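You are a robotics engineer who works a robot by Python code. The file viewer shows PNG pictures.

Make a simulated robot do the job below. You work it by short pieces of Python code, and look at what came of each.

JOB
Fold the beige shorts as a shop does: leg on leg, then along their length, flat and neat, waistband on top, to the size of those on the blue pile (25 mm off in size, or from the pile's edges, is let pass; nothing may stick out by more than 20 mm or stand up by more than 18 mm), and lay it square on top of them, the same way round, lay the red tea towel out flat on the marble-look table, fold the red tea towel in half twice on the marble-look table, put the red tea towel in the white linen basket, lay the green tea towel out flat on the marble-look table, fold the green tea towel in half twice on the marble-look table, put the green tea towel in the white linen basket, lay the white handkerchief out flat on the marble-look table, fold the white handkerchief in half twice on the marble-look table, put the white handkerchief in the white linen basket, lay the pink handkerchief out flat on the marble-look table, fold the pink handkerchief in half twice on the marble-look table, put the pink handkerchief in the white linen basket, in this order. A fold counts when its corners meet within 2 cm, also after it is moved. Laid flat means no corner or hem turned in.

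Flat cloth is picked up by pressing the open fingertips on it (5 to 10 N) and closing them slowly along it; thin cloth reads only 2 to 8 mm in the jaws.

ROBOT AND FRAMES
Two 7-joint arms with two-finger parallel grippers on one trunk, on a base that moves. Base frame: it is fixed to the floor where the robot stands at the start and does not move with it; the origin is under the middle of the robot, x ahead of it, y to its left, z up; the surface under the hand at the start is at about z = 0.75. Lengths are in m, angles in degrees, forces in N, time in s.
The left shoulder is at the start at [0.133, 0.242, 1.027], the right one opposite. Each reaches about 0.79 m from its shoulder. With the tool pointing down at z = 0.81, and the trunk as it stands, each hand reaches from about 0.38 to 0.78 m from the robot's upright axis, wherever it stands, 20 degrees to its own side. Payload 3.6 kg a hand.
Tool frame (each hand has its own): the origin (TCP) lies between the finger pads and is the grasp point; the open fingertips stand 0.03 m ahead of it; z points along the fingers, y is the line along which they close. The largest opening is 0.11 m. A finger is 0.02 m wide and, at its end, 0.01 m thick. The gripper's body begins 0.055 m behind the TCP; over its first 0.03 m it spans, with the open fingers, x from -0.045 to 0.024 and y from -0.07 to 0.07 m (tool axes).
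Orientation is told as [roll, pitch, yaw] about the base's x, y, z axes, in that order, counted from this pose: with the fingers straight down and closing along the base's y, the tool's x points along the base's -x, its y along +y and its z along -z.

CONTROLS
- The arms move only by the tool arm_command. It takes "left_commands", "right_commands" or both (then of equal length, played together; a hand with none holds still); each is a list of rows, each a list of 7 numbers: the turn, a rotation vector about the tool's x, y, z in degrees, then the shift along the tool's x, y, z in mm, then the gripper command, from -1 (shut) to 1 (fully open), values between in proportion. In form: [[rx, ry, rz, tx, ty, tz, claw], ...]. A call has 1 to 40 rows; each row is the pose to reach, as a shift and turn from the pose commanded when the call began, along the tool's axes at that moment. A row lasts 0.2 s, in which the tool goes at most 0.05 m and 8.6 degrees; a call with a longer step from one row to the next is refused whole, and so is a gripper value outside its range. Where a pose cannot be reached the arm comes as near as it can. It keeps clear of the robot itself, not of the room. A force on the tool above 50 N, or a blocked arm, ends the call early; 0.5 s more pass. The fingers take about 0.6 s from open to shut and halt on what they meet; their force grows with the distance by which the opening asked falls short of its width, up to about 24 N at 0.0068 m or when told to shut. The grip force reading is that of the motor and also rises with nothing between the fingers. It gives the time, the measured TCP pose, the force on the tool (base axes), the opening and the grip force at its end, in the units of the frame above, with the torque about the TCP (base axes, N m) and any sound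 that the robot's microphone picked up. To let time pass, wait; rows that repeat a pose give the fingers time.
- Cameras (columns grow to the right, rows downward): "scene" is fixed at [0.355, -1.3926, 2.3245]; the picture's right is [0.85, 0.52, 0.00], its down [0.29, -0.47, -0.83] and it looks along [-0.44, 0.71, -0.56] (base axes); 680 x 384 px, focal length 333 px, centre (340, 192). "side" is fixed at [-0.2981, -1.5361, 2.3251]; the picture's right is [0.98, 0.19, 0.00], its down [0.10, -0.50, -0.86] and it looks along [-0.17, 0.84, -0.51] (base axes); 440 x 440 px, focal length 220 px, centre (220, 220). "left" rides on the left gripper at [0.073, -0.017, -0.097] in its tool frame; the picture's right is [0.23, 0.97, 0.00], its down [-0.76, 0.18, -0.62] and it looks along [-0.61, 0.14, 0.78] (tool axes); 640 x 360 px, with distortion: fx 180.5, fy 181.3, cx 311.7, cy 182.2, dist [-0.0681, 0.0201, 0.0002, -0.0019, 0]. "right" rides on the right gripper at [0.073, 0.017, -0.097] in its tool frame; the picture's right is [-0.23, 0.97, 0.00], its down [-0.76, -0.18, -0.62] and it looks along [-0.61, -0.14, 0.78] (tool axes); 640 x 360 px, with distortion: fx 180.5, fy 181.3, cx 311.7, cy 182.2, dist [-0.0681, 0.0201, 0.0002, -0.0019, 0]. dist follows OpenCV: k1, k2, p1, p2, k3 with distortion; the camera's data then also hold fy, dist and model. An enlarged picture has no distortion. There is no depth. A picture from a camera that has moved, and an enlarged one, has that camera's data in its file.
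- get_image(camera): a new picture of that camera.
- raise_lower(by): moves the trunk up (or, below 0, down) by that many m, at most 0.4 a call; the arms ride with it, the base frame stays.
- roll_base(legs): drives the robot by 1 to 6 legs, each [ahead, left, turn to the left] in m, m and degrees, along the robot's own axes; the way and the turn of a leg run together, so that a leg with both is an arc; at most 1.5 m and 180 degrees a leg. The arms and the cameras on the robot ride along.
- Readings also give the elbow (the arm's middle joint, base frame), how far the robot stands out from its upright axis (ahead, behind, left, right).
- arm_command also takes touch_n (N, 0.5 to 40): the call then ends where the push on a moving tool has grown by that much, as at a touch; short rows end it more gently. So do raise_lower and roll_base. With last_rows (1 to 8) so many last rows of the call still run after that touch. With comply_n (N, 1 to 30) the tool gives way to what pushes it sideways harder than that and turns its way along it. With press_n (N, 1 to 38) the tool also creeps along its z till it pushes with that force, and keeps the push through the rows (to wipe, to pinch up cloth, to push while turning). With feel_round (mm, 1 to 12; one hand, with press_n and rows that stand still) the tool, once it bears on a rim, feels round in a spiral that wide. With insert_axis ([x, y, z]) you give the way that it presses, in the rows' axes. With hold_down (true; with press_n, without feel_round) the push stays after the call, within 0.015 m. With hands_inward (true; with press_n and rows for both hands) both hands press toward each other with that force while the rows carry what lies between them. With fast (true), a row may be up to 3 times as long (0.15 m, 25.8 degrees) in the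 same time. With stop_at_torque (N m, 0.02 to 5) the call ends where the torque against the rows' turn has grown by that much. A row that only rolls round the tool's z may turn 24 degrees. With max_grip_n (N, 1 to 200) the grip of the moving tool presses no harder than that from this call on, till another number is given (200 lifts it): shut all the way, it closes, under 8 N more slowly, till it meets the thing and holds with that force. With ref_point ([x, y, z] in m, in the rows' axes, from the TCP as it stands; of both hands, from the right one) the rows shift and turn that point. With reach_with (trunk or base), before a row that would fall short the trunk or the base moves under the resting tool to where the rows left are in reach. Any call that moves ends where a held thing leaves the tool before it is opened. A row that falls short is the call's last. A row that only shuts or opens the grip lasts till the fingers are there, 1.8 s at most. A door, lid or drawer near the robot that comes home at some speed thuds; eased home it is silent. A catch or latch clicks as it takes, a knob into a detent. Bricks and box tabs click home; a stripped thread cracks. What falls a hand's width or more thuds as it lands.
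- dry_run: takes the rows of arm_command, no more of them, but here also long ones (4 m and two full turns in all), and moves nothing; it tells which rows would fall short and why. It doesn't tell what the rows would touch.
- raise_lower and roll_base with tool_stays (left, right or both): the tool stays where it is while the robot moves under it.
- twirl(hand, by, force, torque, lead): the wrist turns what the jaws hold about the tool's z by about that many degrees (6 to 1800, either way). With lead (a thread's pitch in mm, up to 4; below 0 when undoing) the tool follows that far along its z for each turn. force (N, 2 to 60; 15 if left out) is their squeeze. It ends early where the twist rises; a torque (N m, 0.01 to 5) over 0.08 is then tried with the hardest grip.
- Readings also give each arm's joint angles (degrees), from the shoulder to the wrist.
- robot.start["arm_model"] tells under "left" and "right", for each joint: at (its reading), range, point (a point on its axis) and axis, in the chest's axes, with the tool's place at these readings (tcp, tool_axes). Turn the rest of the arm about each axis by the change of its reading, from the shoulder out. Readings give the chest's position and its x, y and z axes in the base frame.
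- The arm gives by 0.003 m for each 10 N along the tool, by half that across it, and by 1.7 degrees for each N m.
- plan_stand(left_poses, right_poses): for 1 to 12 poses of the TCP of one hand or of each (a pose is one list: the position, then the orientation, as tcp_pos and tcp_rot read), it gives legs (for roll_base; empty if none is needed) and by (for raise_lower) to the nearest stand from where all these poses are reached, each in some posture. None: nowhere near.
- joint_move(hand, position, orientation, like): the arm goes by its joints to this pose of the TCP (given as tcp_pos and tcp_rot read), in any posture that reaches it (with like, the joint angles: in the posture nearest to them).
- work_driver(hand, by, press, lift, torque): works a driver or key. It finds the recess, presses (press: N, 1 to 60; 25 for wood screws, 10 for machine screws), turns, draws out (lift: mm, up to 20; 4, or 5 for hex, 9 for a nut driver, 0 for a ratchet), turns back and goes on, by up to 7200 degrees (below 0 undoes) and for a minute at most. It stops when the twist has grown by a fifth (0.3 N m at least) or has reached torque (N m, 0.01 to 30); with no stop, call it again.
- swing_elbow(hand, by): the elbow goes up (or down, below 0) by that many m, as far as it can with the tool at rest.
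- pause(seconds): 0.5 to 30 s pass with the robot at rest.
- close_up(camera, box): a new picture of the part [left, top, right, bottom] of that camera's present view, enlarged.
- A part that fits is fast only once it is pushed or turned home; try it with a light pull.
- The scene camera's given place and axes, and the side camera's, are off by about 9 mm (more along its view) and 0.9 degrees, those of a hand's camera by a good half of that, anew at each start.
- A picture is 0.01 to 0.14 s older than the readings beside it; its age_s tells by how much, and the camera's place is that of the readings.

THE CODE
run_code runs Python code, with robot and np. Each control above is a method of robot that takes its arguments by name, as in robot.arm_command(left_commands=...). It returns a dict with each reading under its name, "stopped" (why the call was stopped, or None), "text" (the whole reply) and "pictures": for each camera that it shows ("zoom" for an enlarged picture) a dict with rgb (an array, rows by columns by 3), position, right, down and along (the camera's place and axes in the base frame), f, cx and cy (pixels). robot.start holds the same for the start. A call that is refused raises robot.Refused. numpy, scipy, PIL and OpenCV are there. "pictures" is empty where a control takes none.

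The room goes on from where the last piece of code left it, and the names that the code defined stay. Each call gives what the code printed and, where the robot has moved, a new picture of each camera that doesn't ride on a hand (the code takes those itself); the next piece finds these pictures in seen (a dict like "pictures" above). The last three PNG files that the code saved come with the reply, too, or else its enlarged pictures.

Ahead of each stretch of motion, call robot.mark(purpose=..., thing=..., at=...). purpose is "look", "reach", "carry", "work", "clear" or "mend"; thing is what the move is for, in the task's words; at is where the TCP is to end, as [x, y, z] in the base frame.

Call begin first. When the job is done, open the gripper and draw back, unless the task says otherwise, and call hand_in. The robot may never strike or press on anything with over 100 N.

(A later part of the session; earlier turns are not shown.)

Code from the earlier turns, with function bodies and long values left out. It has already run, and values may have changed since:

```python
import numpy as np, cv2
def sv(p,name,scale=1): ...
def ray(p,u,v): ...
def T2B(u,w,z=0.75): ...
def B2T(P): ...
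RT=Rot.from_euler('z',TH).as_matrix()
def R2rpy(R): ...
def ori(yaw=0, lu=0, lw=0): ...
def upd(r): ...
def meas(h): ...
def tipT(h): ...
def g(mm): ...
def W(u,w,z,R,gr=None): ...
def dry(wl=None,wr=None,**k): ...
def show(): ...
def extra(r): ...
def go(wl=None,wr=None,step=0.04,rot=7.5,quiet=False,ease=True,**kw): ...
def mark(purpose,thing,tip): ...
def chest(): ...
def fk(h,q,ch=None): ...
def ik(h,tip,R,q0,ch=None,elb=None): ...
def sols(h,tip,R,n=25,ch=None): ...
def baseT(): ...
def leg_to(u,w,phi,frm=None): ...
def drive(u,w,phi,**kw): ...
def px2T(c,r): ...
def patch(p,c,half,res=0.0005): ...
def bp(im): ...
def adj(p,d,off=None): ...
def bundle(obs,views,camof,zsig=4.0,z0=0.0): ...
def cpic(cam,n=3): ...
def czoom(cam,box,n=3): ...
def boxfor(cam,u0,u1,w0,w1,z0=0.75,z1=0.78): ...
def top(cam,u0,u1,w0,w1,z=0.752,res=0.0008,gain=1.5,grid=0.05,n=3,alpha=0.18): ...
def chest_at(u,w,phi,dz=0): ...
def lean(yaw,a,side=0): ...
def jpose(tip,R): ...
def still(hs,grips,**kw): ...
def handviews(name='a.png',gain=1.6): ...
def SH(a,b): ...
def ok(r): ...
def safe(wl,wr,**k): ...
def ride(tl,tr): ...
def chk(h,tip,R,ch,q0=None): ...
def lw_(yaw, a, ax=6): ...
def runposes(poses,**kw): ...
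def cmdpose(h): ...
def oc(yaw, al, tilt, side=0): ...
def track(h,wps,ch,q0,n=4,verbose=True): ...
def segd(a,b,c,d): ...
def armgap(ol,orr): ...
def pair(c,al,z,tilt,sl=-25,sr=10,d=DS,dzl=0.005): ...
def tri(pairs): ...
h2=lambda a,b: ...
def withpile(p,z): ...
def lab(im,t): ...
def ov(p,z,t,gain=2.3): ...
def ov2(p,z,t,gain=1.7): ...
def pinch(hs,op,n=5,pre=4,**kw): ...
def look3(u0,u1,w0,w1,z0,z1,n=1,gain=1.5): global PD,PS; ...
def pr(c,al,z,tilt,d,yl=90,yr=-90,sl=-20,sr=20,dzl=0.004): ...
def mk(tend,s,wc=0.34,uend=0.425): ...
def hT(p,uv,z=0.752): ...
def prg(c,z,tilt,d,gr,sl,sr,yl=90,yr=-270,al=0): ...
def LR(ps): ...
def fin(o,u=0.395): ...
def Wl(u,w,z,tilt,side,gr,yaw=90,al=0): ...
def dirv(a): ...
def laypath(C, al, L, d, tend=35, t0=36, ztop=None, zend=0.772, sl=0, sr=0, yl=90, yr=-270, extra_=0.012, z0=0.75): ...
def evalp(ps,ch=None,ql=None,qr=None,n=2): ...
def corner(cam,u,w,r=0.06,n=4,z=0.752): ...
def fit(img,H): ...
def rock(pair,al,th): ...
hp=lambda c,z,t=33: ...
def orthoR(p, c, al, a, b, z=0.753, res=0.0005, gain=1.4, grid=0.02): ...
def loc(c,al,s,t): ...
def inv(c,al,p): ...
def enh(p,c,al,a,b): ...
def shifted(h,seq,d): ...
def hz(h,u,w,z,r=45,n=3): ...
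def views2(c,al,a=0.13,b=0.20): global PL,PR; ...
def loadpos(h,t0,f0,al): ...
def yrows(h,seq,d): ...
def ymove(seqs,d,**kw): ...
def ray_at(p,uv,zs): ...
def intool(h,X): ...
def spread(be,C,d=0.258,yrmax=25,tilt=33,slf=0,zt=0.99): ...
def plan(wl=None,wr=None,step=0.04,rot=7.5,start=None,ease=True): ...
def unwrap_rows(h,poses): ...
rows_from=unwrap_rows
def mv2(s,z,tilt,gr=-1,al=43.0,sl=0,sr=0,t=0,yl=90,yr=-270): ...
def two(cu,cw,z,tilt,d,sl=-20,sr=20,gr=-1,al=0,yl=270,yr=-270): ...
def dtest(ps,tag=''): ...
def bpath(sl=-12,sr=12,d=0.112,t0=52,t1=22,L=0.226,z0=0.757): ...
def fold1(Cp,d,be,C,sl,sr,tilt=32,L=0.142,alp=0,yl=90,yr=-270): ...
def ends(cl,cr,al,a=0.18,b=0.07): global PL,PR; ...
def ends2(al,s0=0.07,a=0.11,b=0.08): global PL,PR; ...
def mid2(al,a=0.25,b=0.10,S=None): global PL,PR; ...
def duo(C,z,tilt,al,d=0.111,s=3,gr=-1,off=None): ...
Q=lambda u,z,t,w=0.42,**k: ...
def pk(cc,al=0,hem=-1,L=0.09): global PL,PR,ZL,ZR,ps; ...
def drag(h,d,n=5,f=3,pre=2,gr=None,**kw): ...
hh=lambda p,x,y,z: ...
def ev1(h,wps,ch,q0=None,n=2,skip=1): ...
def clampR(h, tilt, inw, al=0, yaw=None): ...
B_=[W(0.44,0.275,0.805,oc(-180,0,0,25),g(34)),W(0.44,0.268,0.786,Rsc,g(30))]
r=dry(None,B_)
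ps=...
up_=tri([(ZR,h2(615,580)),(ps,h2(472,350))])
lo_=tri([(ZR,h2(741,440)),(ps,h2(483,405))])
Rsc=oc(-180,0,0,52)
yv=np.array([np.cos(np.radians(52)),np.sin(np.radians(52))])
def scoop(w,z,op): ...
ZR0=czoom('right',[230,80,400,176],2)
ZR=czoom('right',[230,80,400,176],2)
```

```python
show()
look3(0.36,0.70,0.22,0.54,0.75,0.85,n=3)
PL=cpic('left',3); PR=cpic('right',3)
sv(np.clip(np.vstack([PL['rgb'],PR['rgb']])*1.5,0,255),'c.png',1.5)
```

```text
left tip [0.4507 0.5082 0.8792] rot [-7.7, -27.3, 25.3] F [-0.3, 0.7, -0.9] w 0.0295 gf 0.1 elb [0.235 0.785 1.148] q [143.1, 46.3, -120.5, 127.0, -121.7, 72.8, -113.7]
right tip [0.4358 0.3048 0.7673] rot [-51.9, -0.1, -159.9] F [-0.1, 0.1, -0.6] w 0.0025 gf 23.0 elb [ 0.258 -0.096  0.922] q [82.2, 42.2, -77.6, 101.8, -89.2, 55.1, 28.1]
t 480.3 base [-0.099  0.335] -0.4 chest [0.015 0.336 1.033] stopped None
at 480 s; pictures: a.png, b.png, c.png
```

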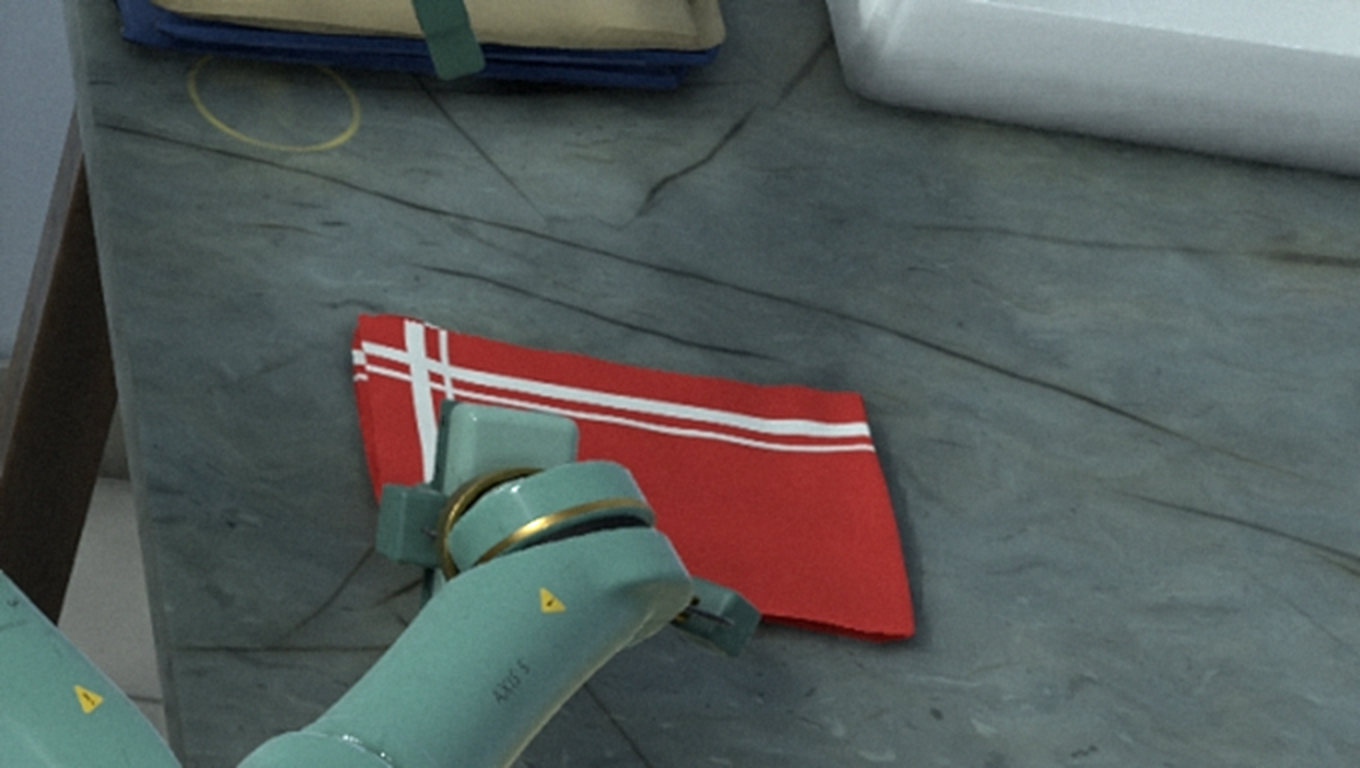

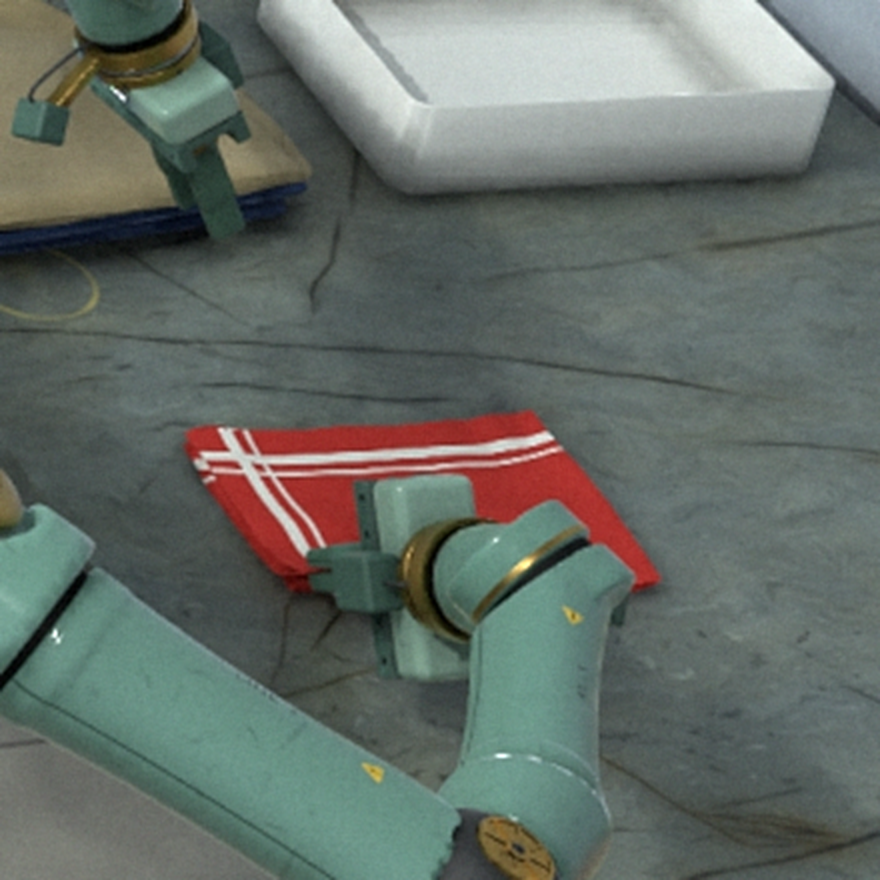

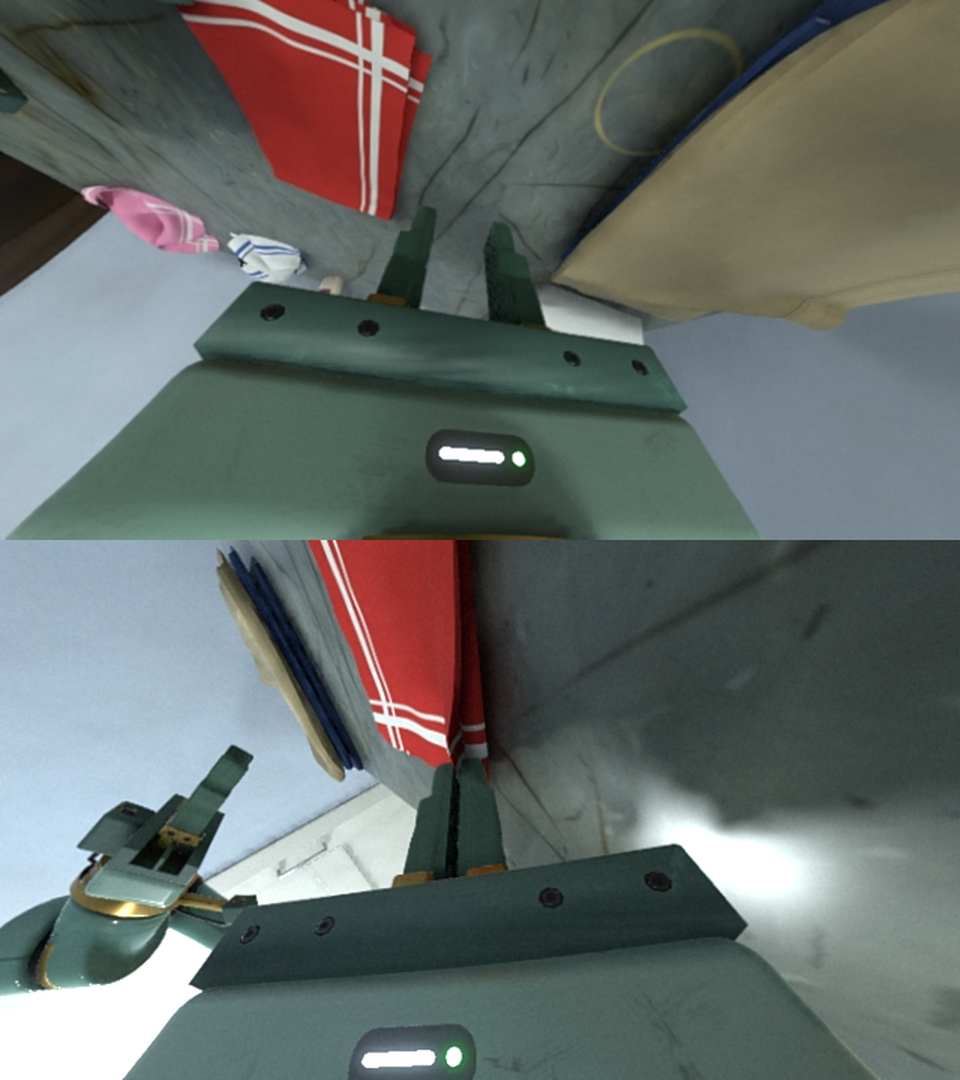

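```python
G0=tipT('right').copy(); RG0=meas('right')[1].copy()
wr=[W(0.445,0.315,0.80,oc(-180,0,0,46),-1),W(0.475,0.345,0.86,oc(-180,0,0,28),-1),W(0.505,0.365,0.905,oc(-180,0,0,12),-1)]
r=dry(None,wr)
if ok(r):
    mark('mend','red tea towel, tucked corner',(0.505,0.365,0.905))
    go(None,wr,step=0.02,rot=5)
    look3(0.36,0.70,0.22,0.54,0.75,0.93,n=3)
    PL=cpic('left',3); PR=cpic('right',3)
    sv(np.clip(np.vstack([PL['rgb'],PR['rgb']])*1.5,0,255),'c.png',1.5)
```

```text
dry 7 rows: every row is in reach
  >> right joints allow a turn about the tool's z of: [140.0, -200.0]
left tip [0.4508 0.508  0.8792] rot [-7.6, -27.3, 25.3] F [-0.2, 0.8, -0.8] w 0.0295 gf 0.0 elb [0.235 0.785 1.148] q [143.1, 46.3, -120.5, 127.0, -121.7, 72.9, -113.7]
right tip [0.5053 0.3645 0.9056] rot [-12.3, 0.3, -160.0] F [-0.1, 0.3, -0.6] w 0.0025 gf 24.0 elb [0.335 0.082 1.101] q [122.4, 7.1, -94.5, 67.8, -100.4, 98.4, 29.8]
t 482.7 base [-0.099  0.335] -0.4 chest [0.015 0.336 1.033] stopped None
at 484 s; pictures: scene, side, a.png, b.png, c.png
```

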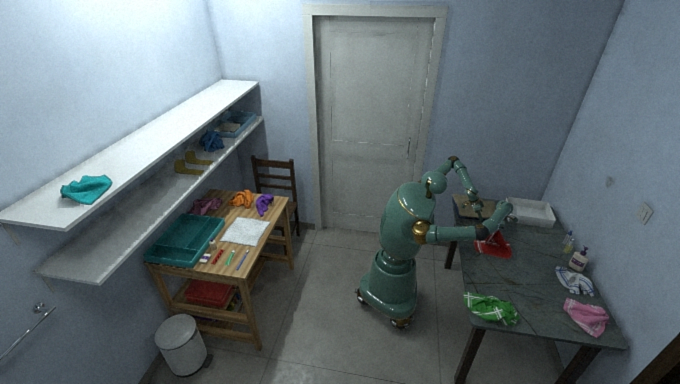

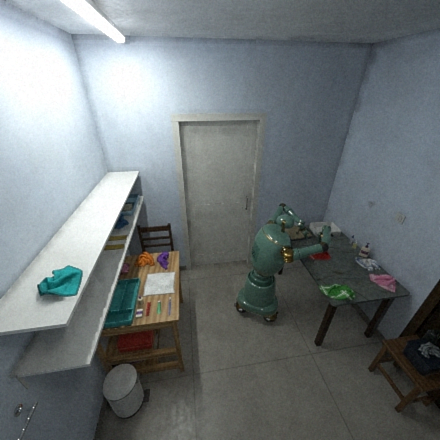

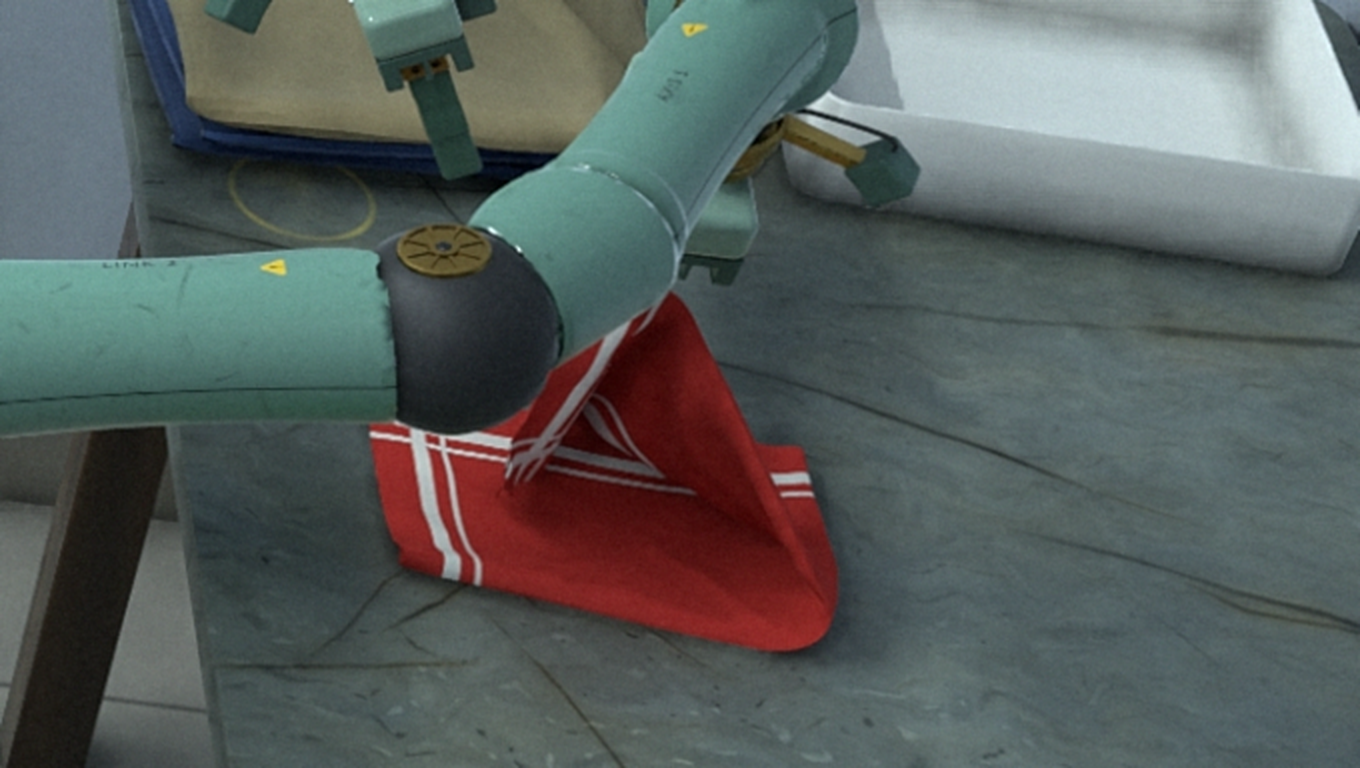

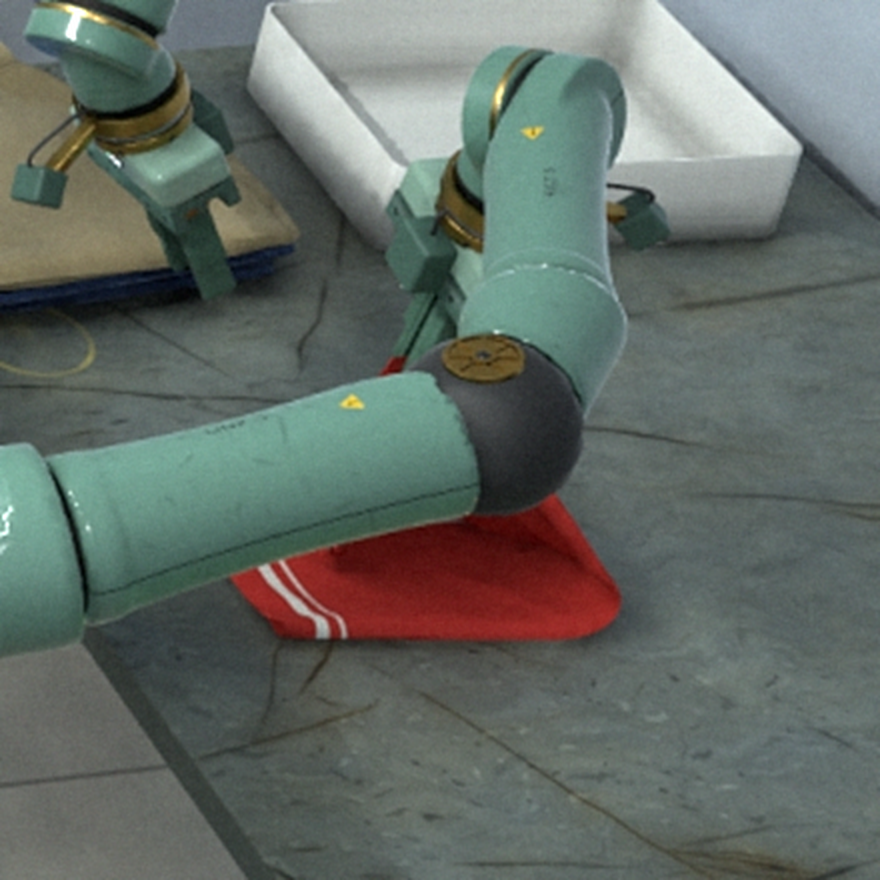

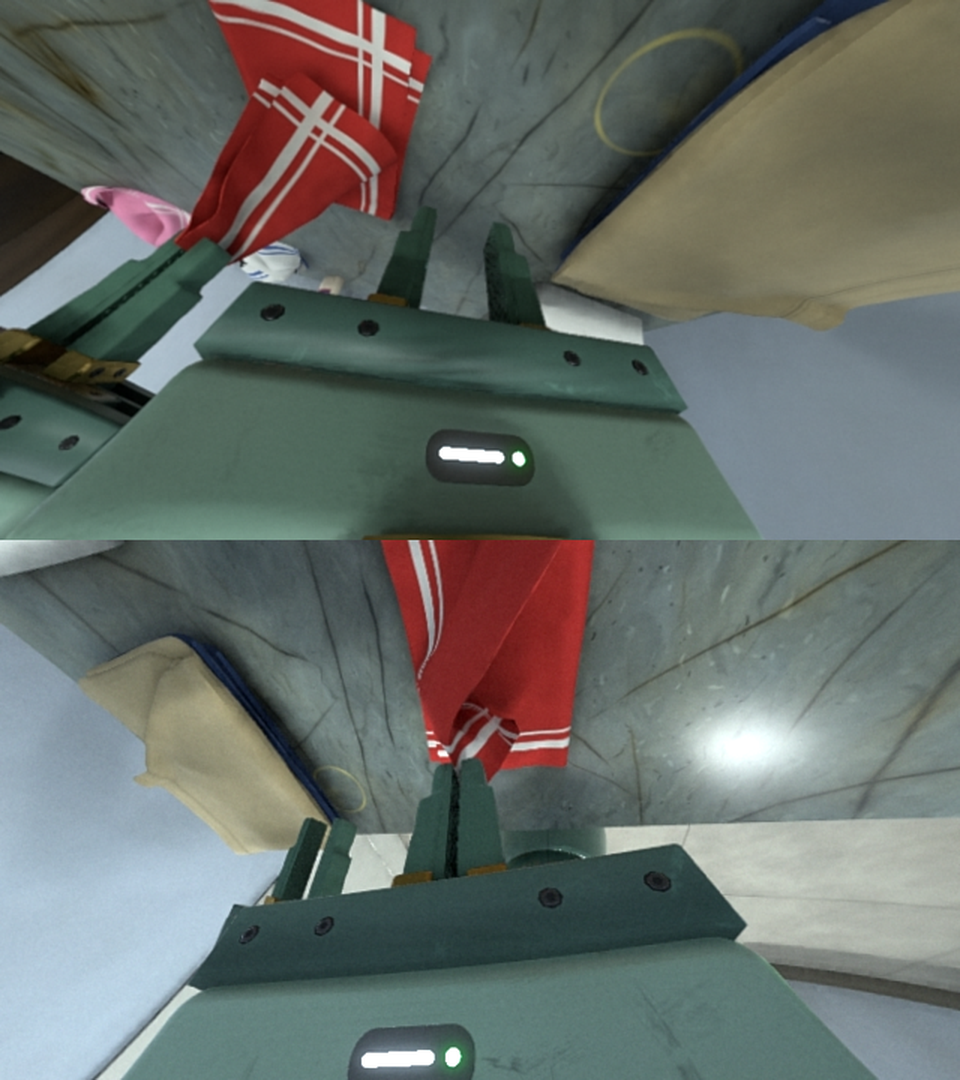

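```python
ZL=czoom('left',[140,10,300,130],4); ZR=czoom('right',[260,80,380,180],4)
ZS=czoom('scene',boxfor('scene',0.44,0.54,0.33,0.43,0.76,0.83),5)
for z in (ZL,ZR,ZS): print(z['rgb'].shape)
sv(np.clip(ZL['rgb']*1.8,0,255),'a.png',2); sv(np.clip(ZR['rgb']*1.8,0,255),'b.png',2); sv(np.clip(ZS['rgb']*1.8,0,255),'c.png',2)
```

```text
(358, 640, 3)
(358, 640, 3)
(384, 680, 3)
at 484 s; pictures: a.png, b.png, c.png
```

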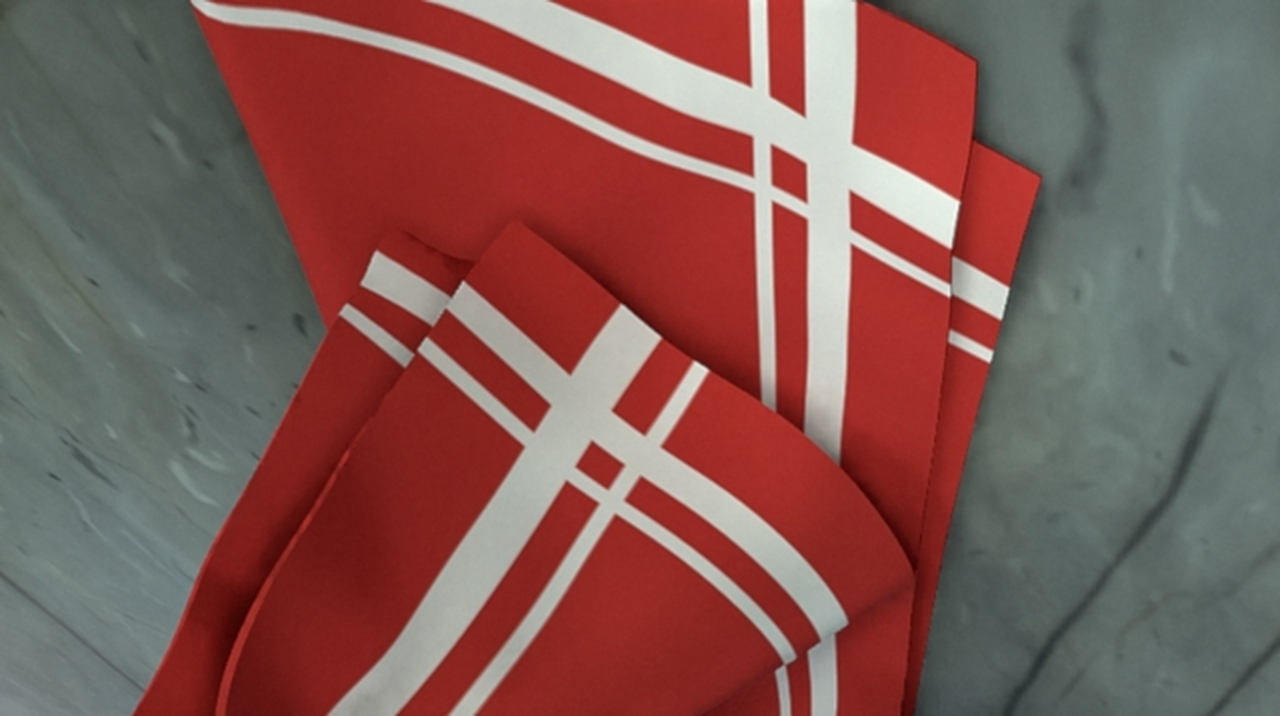

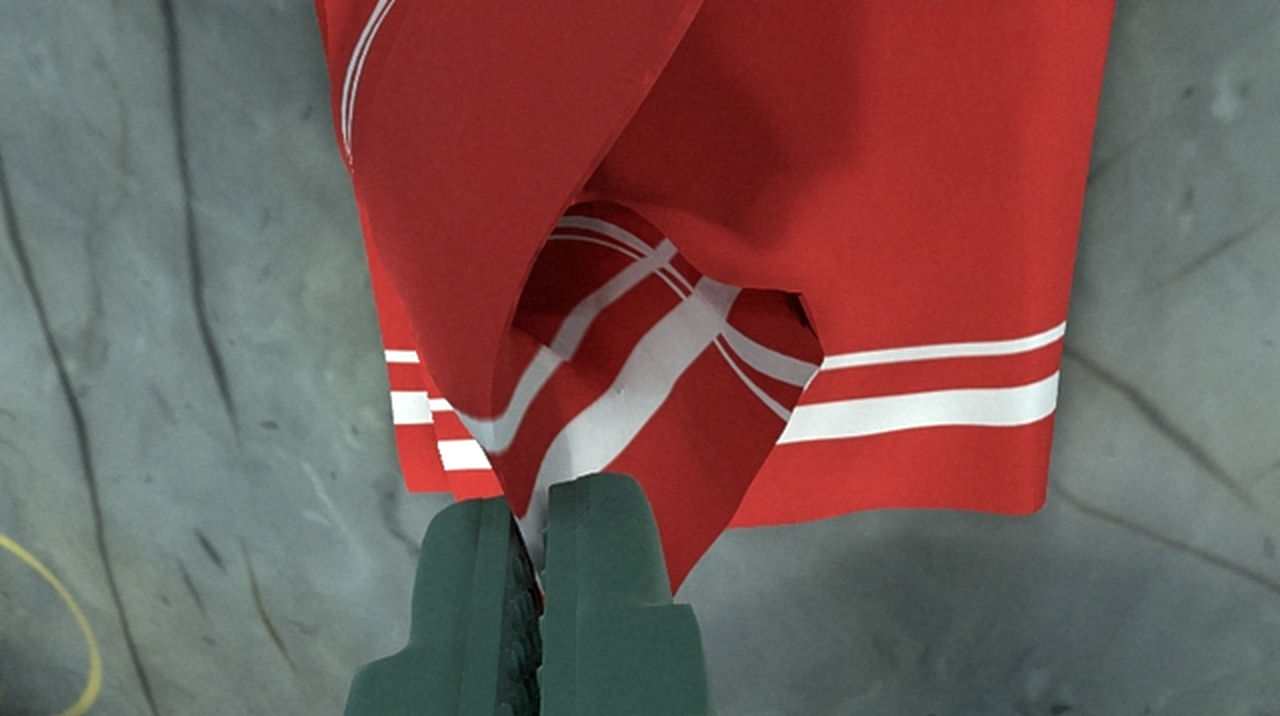

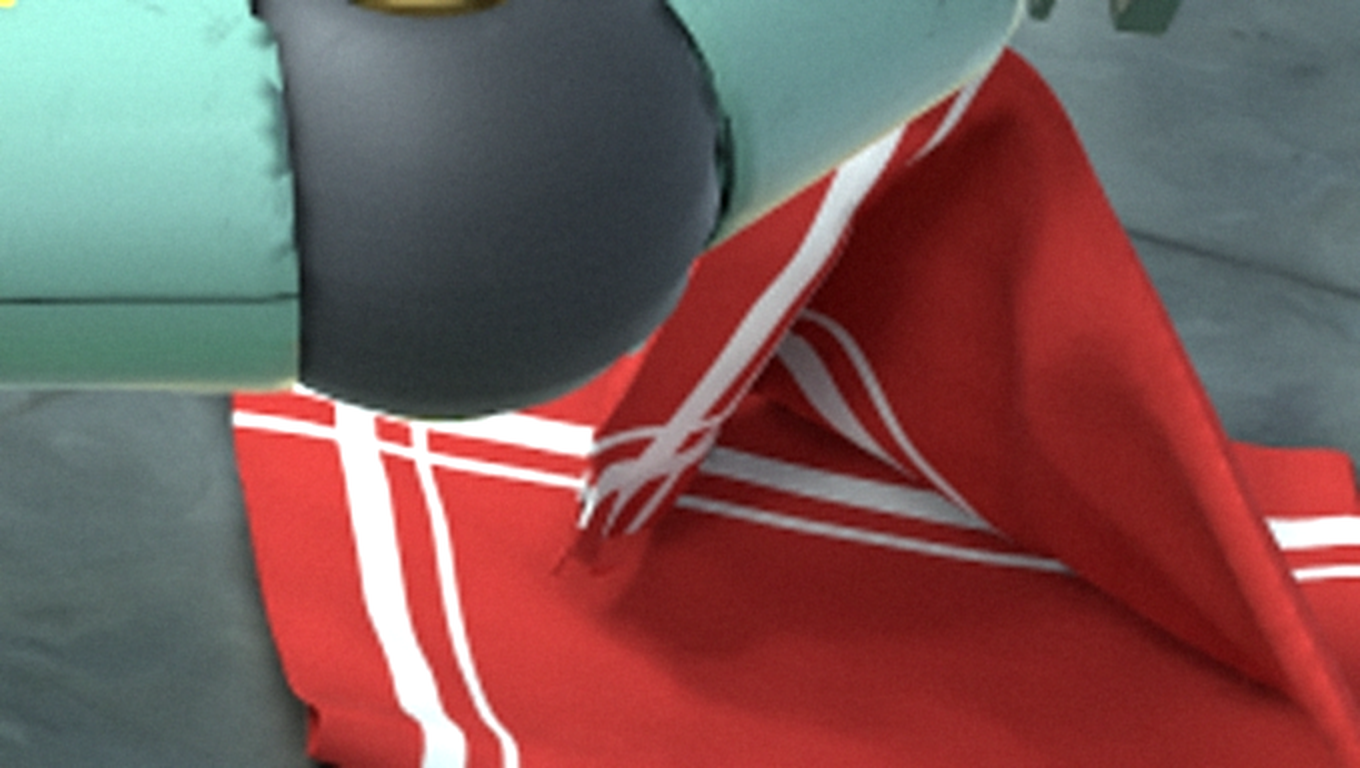

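```python
def t2(pl,pr_,A=None,B=None):
    A=ZL if A is None else A; B=ZR if B is None else B
    return tri([(A,*h2(*pl)),(B,*h2(*pr_))])
try:
    for n,a,b in [('wide hem lo',(376,253),(822,368)),('wide hem hi',(360,284),(808,387)),('thin hem',(343,310),(790,416)),('crease hem end',(403,232),(820,345)),('crease side end',(470,262),(800,293))]:
        print(n,t2(a,b))
except Exception as e: print(e)
```

```text
too many values to unpack (expected 2)
at 484 s; pictures: none, as the robot has not moved
```

```python
def t2(pl,pr_,A=None,B=None):
    A=ZL if A is None else A; B=ZR if B is None else B
    return tri([(A,h2(*pl)),(B,h2(*pr_))])
for n,a,b in [('wide hem lo',(376,253),(822,368)),('wide hem hi',(360,284),(808,387)),('thin hem',(343,310),(790,416)),('crease hem end',(403,232),(820,345)),('crease side end',(470,262),(800,293))]:
    print(n,t2(a,b))
print('L+S top corner',tri([(ZL,h2(517,220)),(ZS,h2(555,573))]))
print('L+S wide hem lo 2nd',tri([(ZL,h2(376,253)),(ZS,h2(605,535))]),tri([(ZL,h2(376,253)),(ZS,h2(630,532))]))
print('L+S wide hem lo top',tri([(ZL,h2(464,283)),(ZS,h2(582,527))]))
print('third',hT(ZL,(977,62),0.758),'bottom',hT(ZL,(1041,178),0.756))
print(B2T(ZL['position']),B2T(ZR['position']))
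# wide crossing
print('cross 2nd R+S',tri([(ZR,h2(712,305)),(ZS,h2(690,450))]))
```

```text
wide hem lo (array([0.472 , 0.3429, 0.7931]), array([2.4, 2.4]))
wide hem hi (array([0.4723, 0.3448, 0.8015]), array([2.6, 2.6]))
thin hem (array([0.471 , 0.3474, 0.8102]), array([2.7, 2.7]))
crease hem end (array([0.4728, 0.3434, 0.7848]), array([2.8, 2.8]))
crease side end (array([0.4809, 0.3474, 0.7761]), array([2.2, 2.2]))
L+S top corner (array([0.4738, 0.3506, 0.7646]), array([1.8, 1.8]))
L+S wide hem lo 2nd (array([0.4748, 0.3362, 0.7883]), array([0.3, 0.3])) (array([0.4774, 0.3359, 0.7887]), array([2., 2.]))
L+S wide hem lo top (array([0.4761, 0.3478, 0.7816]), array([3.2, 3.2]))
third [0.42059931 0.43998131 0.758     ] bottom [0.43437775 0.45234288 0.756     ]
[0.32124387 0.4973544  0.96093284] [0.57682767 0.31912506 1.02456994]
cross 2nd R+S (array([0.4917, 0.3616, 0.7945]), array([2.6, 2.6]))
at 484 s; pictures: none, as the robot has not moved
```

```python
print('stripe offs',hT(ZL,(977,62),0.758),hT(ZL,(958,200),0.758),hT(ZL,(952,246),0.758),hT(ZL,(857,3),0.758))
for al,yaw,tilt,side in [(45,0,45,0),(30,0,45,0),(20,0,45,0),(0,30,45,0),(10,20,40,0),(0,0,45,0),(30,0,35,0),(0,40,35,0)]:
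    R=oc(yaw,al,tilt,side); e=dirv(al)
    wl=[W(0.43,0.43,0.86,oc(yaw*0.6,al*0.6,tilt-5,side),g(36)),W(0.482-0.045*e[0],0.352-0.045*e[1],0.825,R,g(36)),W(0.486,0.354,0.80,R,g(36))]
    res=plan(wl,None); rr=robot.dry_run(left_commands=rows_from('left',res['left']))
    print(al,yaw,tilt,side,rr['text'][:260].replace('\n',' '))
```

```text
stripe offs [0.42059931 0.43998131 0.758     ] [0.44250335 0.43789328 0.758     ] [0.45094298 0.43715158 0.758     ] [0.41982803 0.41964305 0.758     ]
45 0 45 0 every row is in reach
30 0 45 0 every row is in reach
20 0 45 0 every row is in reach
0 30 45 0 every row is in reach
10 20 40 0 every row is in reach
0 0 45 0 every row is in reach
30 0 35 0 every row is in reach
0 40 35 0 every row is in reach
at 484 s; pictures: scene, side
```

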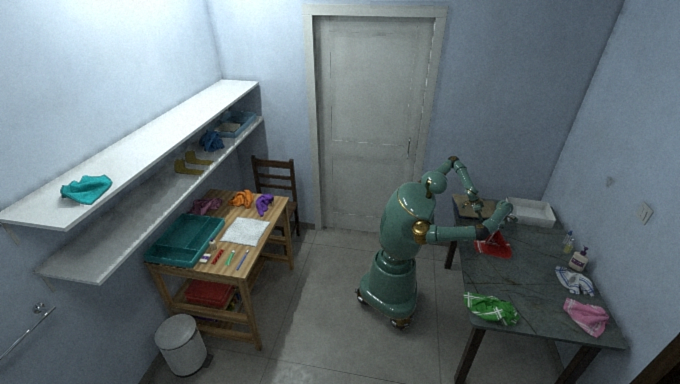

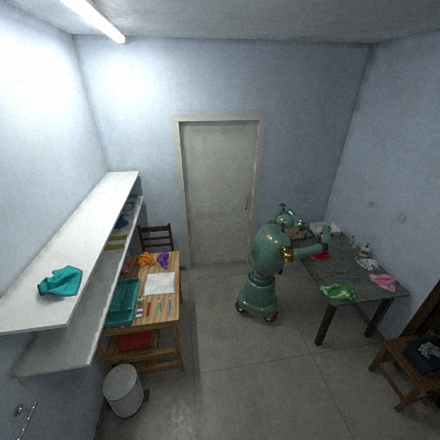

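```python
al=40; e=dirv(al); R=oc(0,al,45)
wl=[W(0.425,0.43,0.86,oc(0,22,38),g(36)),W(0.425,0.345,0.835,oc(0,34,43),g(36)),W(0.474-0.032*e[0],0.343-0.032*e[1],0.815,R,g(36))]
wr=[W(0.505,0.366,0.909,oc(-180,0,0,12),-1),W(0.505,0.368,0.912,oc(-180,0,0,12),-1),W(0.505,0.37,0.915,oc(-180,0,0,12),-1)]
r=dry(wl,wr)
if ok(r):
    mark('mend','red tea towel, tucked corner',(0.45,0.322,0.815))
    go(wl,wr,step=0.03,rot=6)
    PL=cpic('left',3); PR=cpic('right',3)
    ZL=hz('left',0.478,0.348,0.80,r=60); ZR=hz('right',0.47,0.345,0.80,r=45)
    sv(np.clip(np.vstack([PL['rgb'],PR['rgb']])*1.5,0,255),'c.png',1.5)
    sv(np.clip(ZL['rgb']*1.8,0,255),'a.png',2); sv(np.clip(ZR['rgb']*1.8,0,255),'b.png',2)
```

```text
dry 8 rows: every row is in reach
  >> left joints allow a turn about the tool's z of: [100.0, -260.0] | right joints allow a turn about the tool's z of: [140.0, -200.0]
left tip [0.4492 0.3228 0.8155] rot [-0.2, -44.8, 60.0] F [-0.9, 0.4, -1.9] w 0.0365 gf 0.1 elb [0.311 0.468 1.127] q [131.2, -15.6, -121.4, 90.5, -129.7, 107.5, -72.0]
right tip [0.5047 0.3701 0.915 ] rot [-11.8, -0.2, -160.1] F [-0.3, 0.1, -0.6] w 0.0025 gf 24.1 elb [0.335 0.092 1.106] q [123.6, 5.4, -94.7, 65.5, -99.8, 100.2, 28.6]
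t 486.7 base [-0.099  0.335] -0.4 chest [0.015 0.336 1.033] stopped None
at 487 s; pictures: scene, side, c.png, a.png, b.png
```

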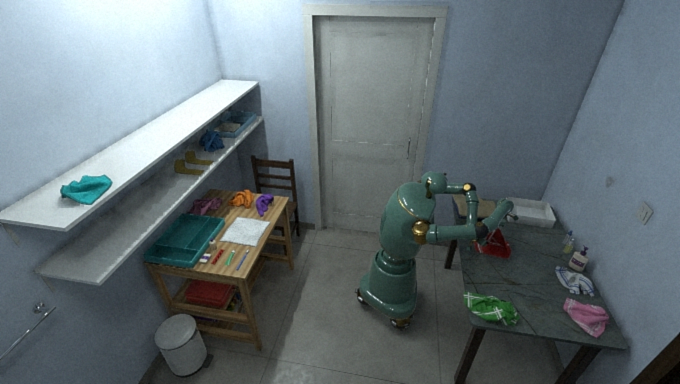

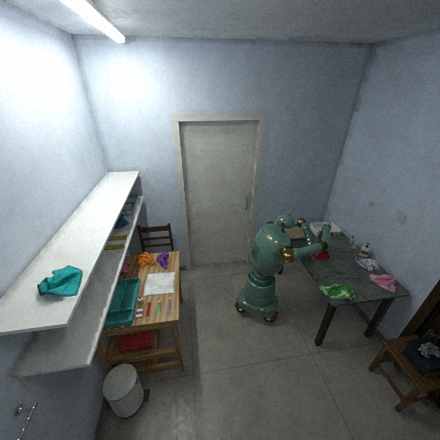

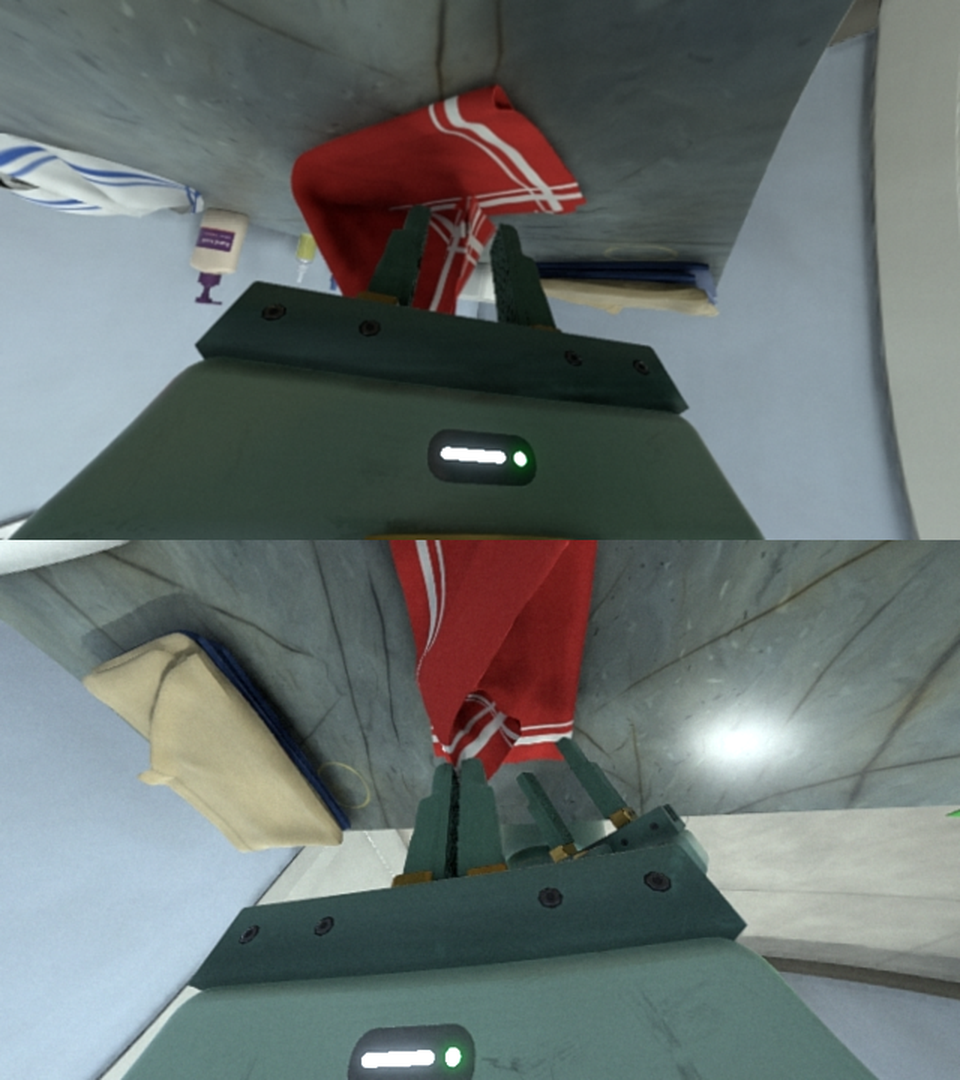

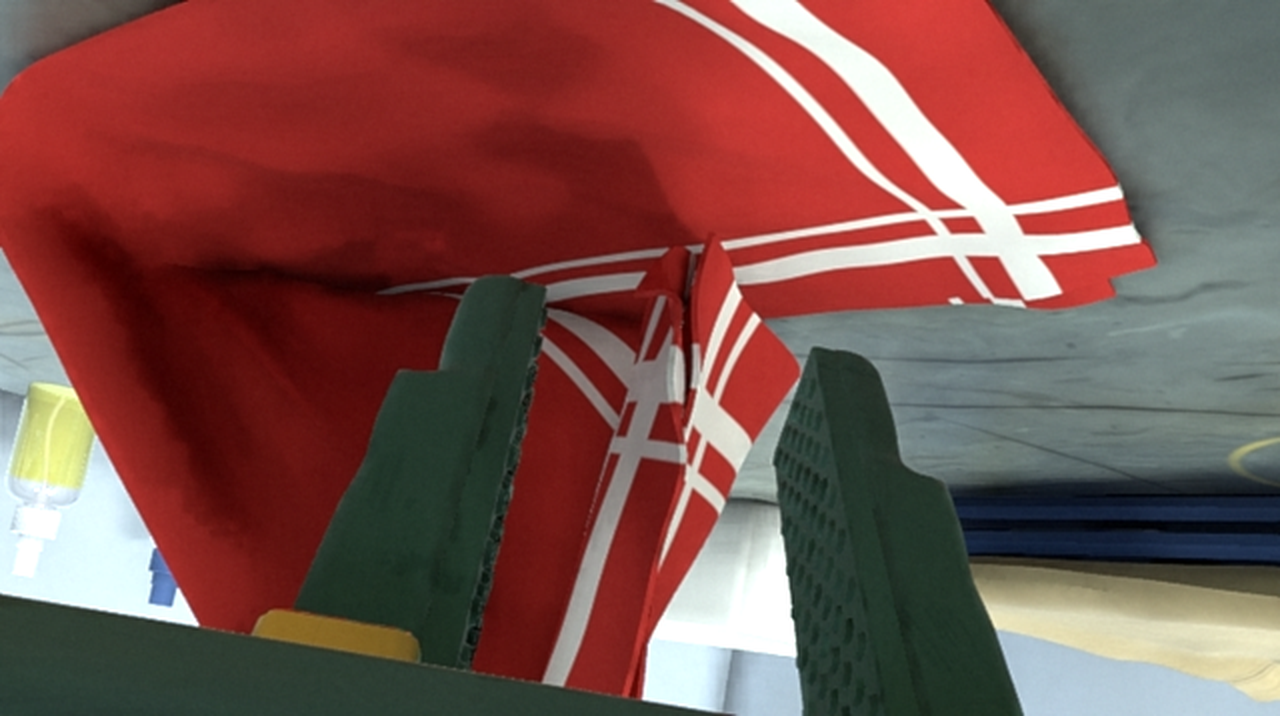

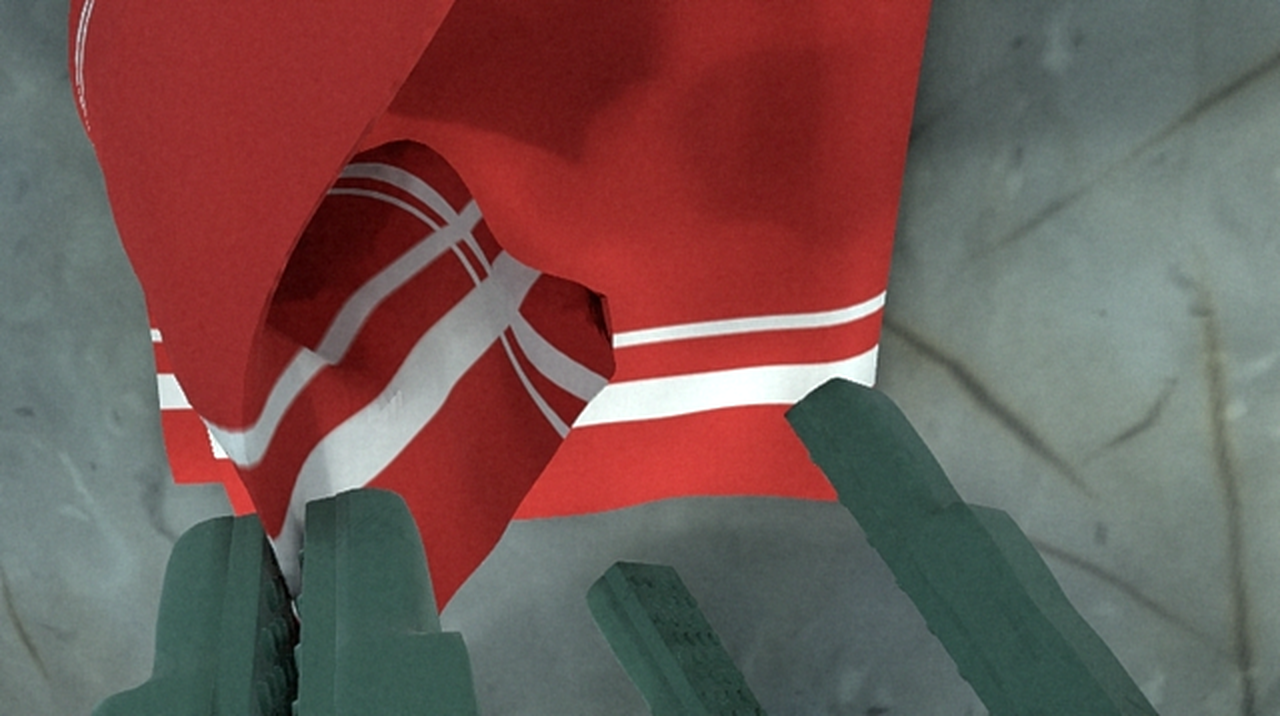

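```python
for n,a,b in [('hook tip',(638,292),(587,293)),('crease hem',(680,295),(611,345)),('crease side',(672,248),(605,295)),('wide lo',(683,345),(608,380)),('wide hi',(684,402),(590,403)),('thin',(685,455),(568,432))]:
    X,er=t2(a,b); p,Rm=meas('left'); print(n,X,er,'tool from tip',np.round(Rm.T@(T2B(*X)-T2B(*tipT('left')))*1000,1))
```

```text
hook tip [0.482  0.35   0.7852] [2.4 2.4] tool from tip [-8.9 -0.  51.5]
crease hem [0.4712 0.348  0.787 ] [0.7 0.7] tool from tip [-3.4  5.4 43.5]
crease side [0.4766 0.3491 0.7766] [0.6 0.6] tool from tip [ 0.5  2.8 54.3]
wide lo [0.4688 0.3484 0.7964] [0.6 0.6] tool from tip [-8.9  7.2 35.7]
wide hi [0.4691 0.3512 0.8059] [0.3 0.3] tool from tip [-17.    9.1  30.4]
thin [0.469  0.3542 0.8151] [0.7 0.7] tool from tip [-24.8  11.5  25.2]
at 487 s; pictures: none, as the robot has not moved
```

```python
t0=tipT('left'); Rm=meas('left')[1]; Rl=oc(0,40,45)
def tl(x,y,z,gr): return (T2B(*t0)+Rm@np.array([x,y,z])/1000,Rl,gr)
mark('mend','red tea towel, tucked corner',tuple(B2T(tl(-2,7,57,0)[0])))
go([tl(-20,10,22,g(36)),tl(-26,10,58,g(36))],None,step=0.015,quiet=True)
still(['left'],[g(22),g(13),g(4.2),g(4.2)]); show()
ZL=hz('left',*tipT('left'),r=45); sv(np.clip(ZL['rgb']*1.8,0,255),'a.png',2)
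ZR=hz('right',0.478,0.35,0.80,r=35); sv(np.clip(ZR['rgb']*1.8,0,255),'b.png',2)
```

```text
>> left joints allow a turn about the tool's z of: [110.0, -260.0]
  >> left_mean force: [-0.82, 0.29, -1.8] | right_mean force: [-0.34, 0.06, -0.68] | left joints allow a turn about the tool's z of: [110.0, -260.0]
left tip [0.488  0.3682 0.7933] rot [0.2, -45.2, 60.1] F [-0.9, 0.3, -1.9] w 0.0039 gf 0.7 elb [0.324 0.5   1.115] q [128.4, -9.7, -126.4, 90.9, -132.4, 102.0, -71.8]
right tip [0.5048 0.3701 0.9149] rot [-11.8, -0.2, -160.0] F [-0.3, 0.1, -0.7] w 0.0025 gf 24.1 elb [0.335 0.092 1.106] q [123.6, 5.4, -94.7, 65.5, -99.8, 100.2, 28.6]
t 491.2 base [-0.099  0.335] -0.4 chest [0.015 0.336 1.033] stopped None
at 491 s; pictures: scene, side, a.png, b.png
```

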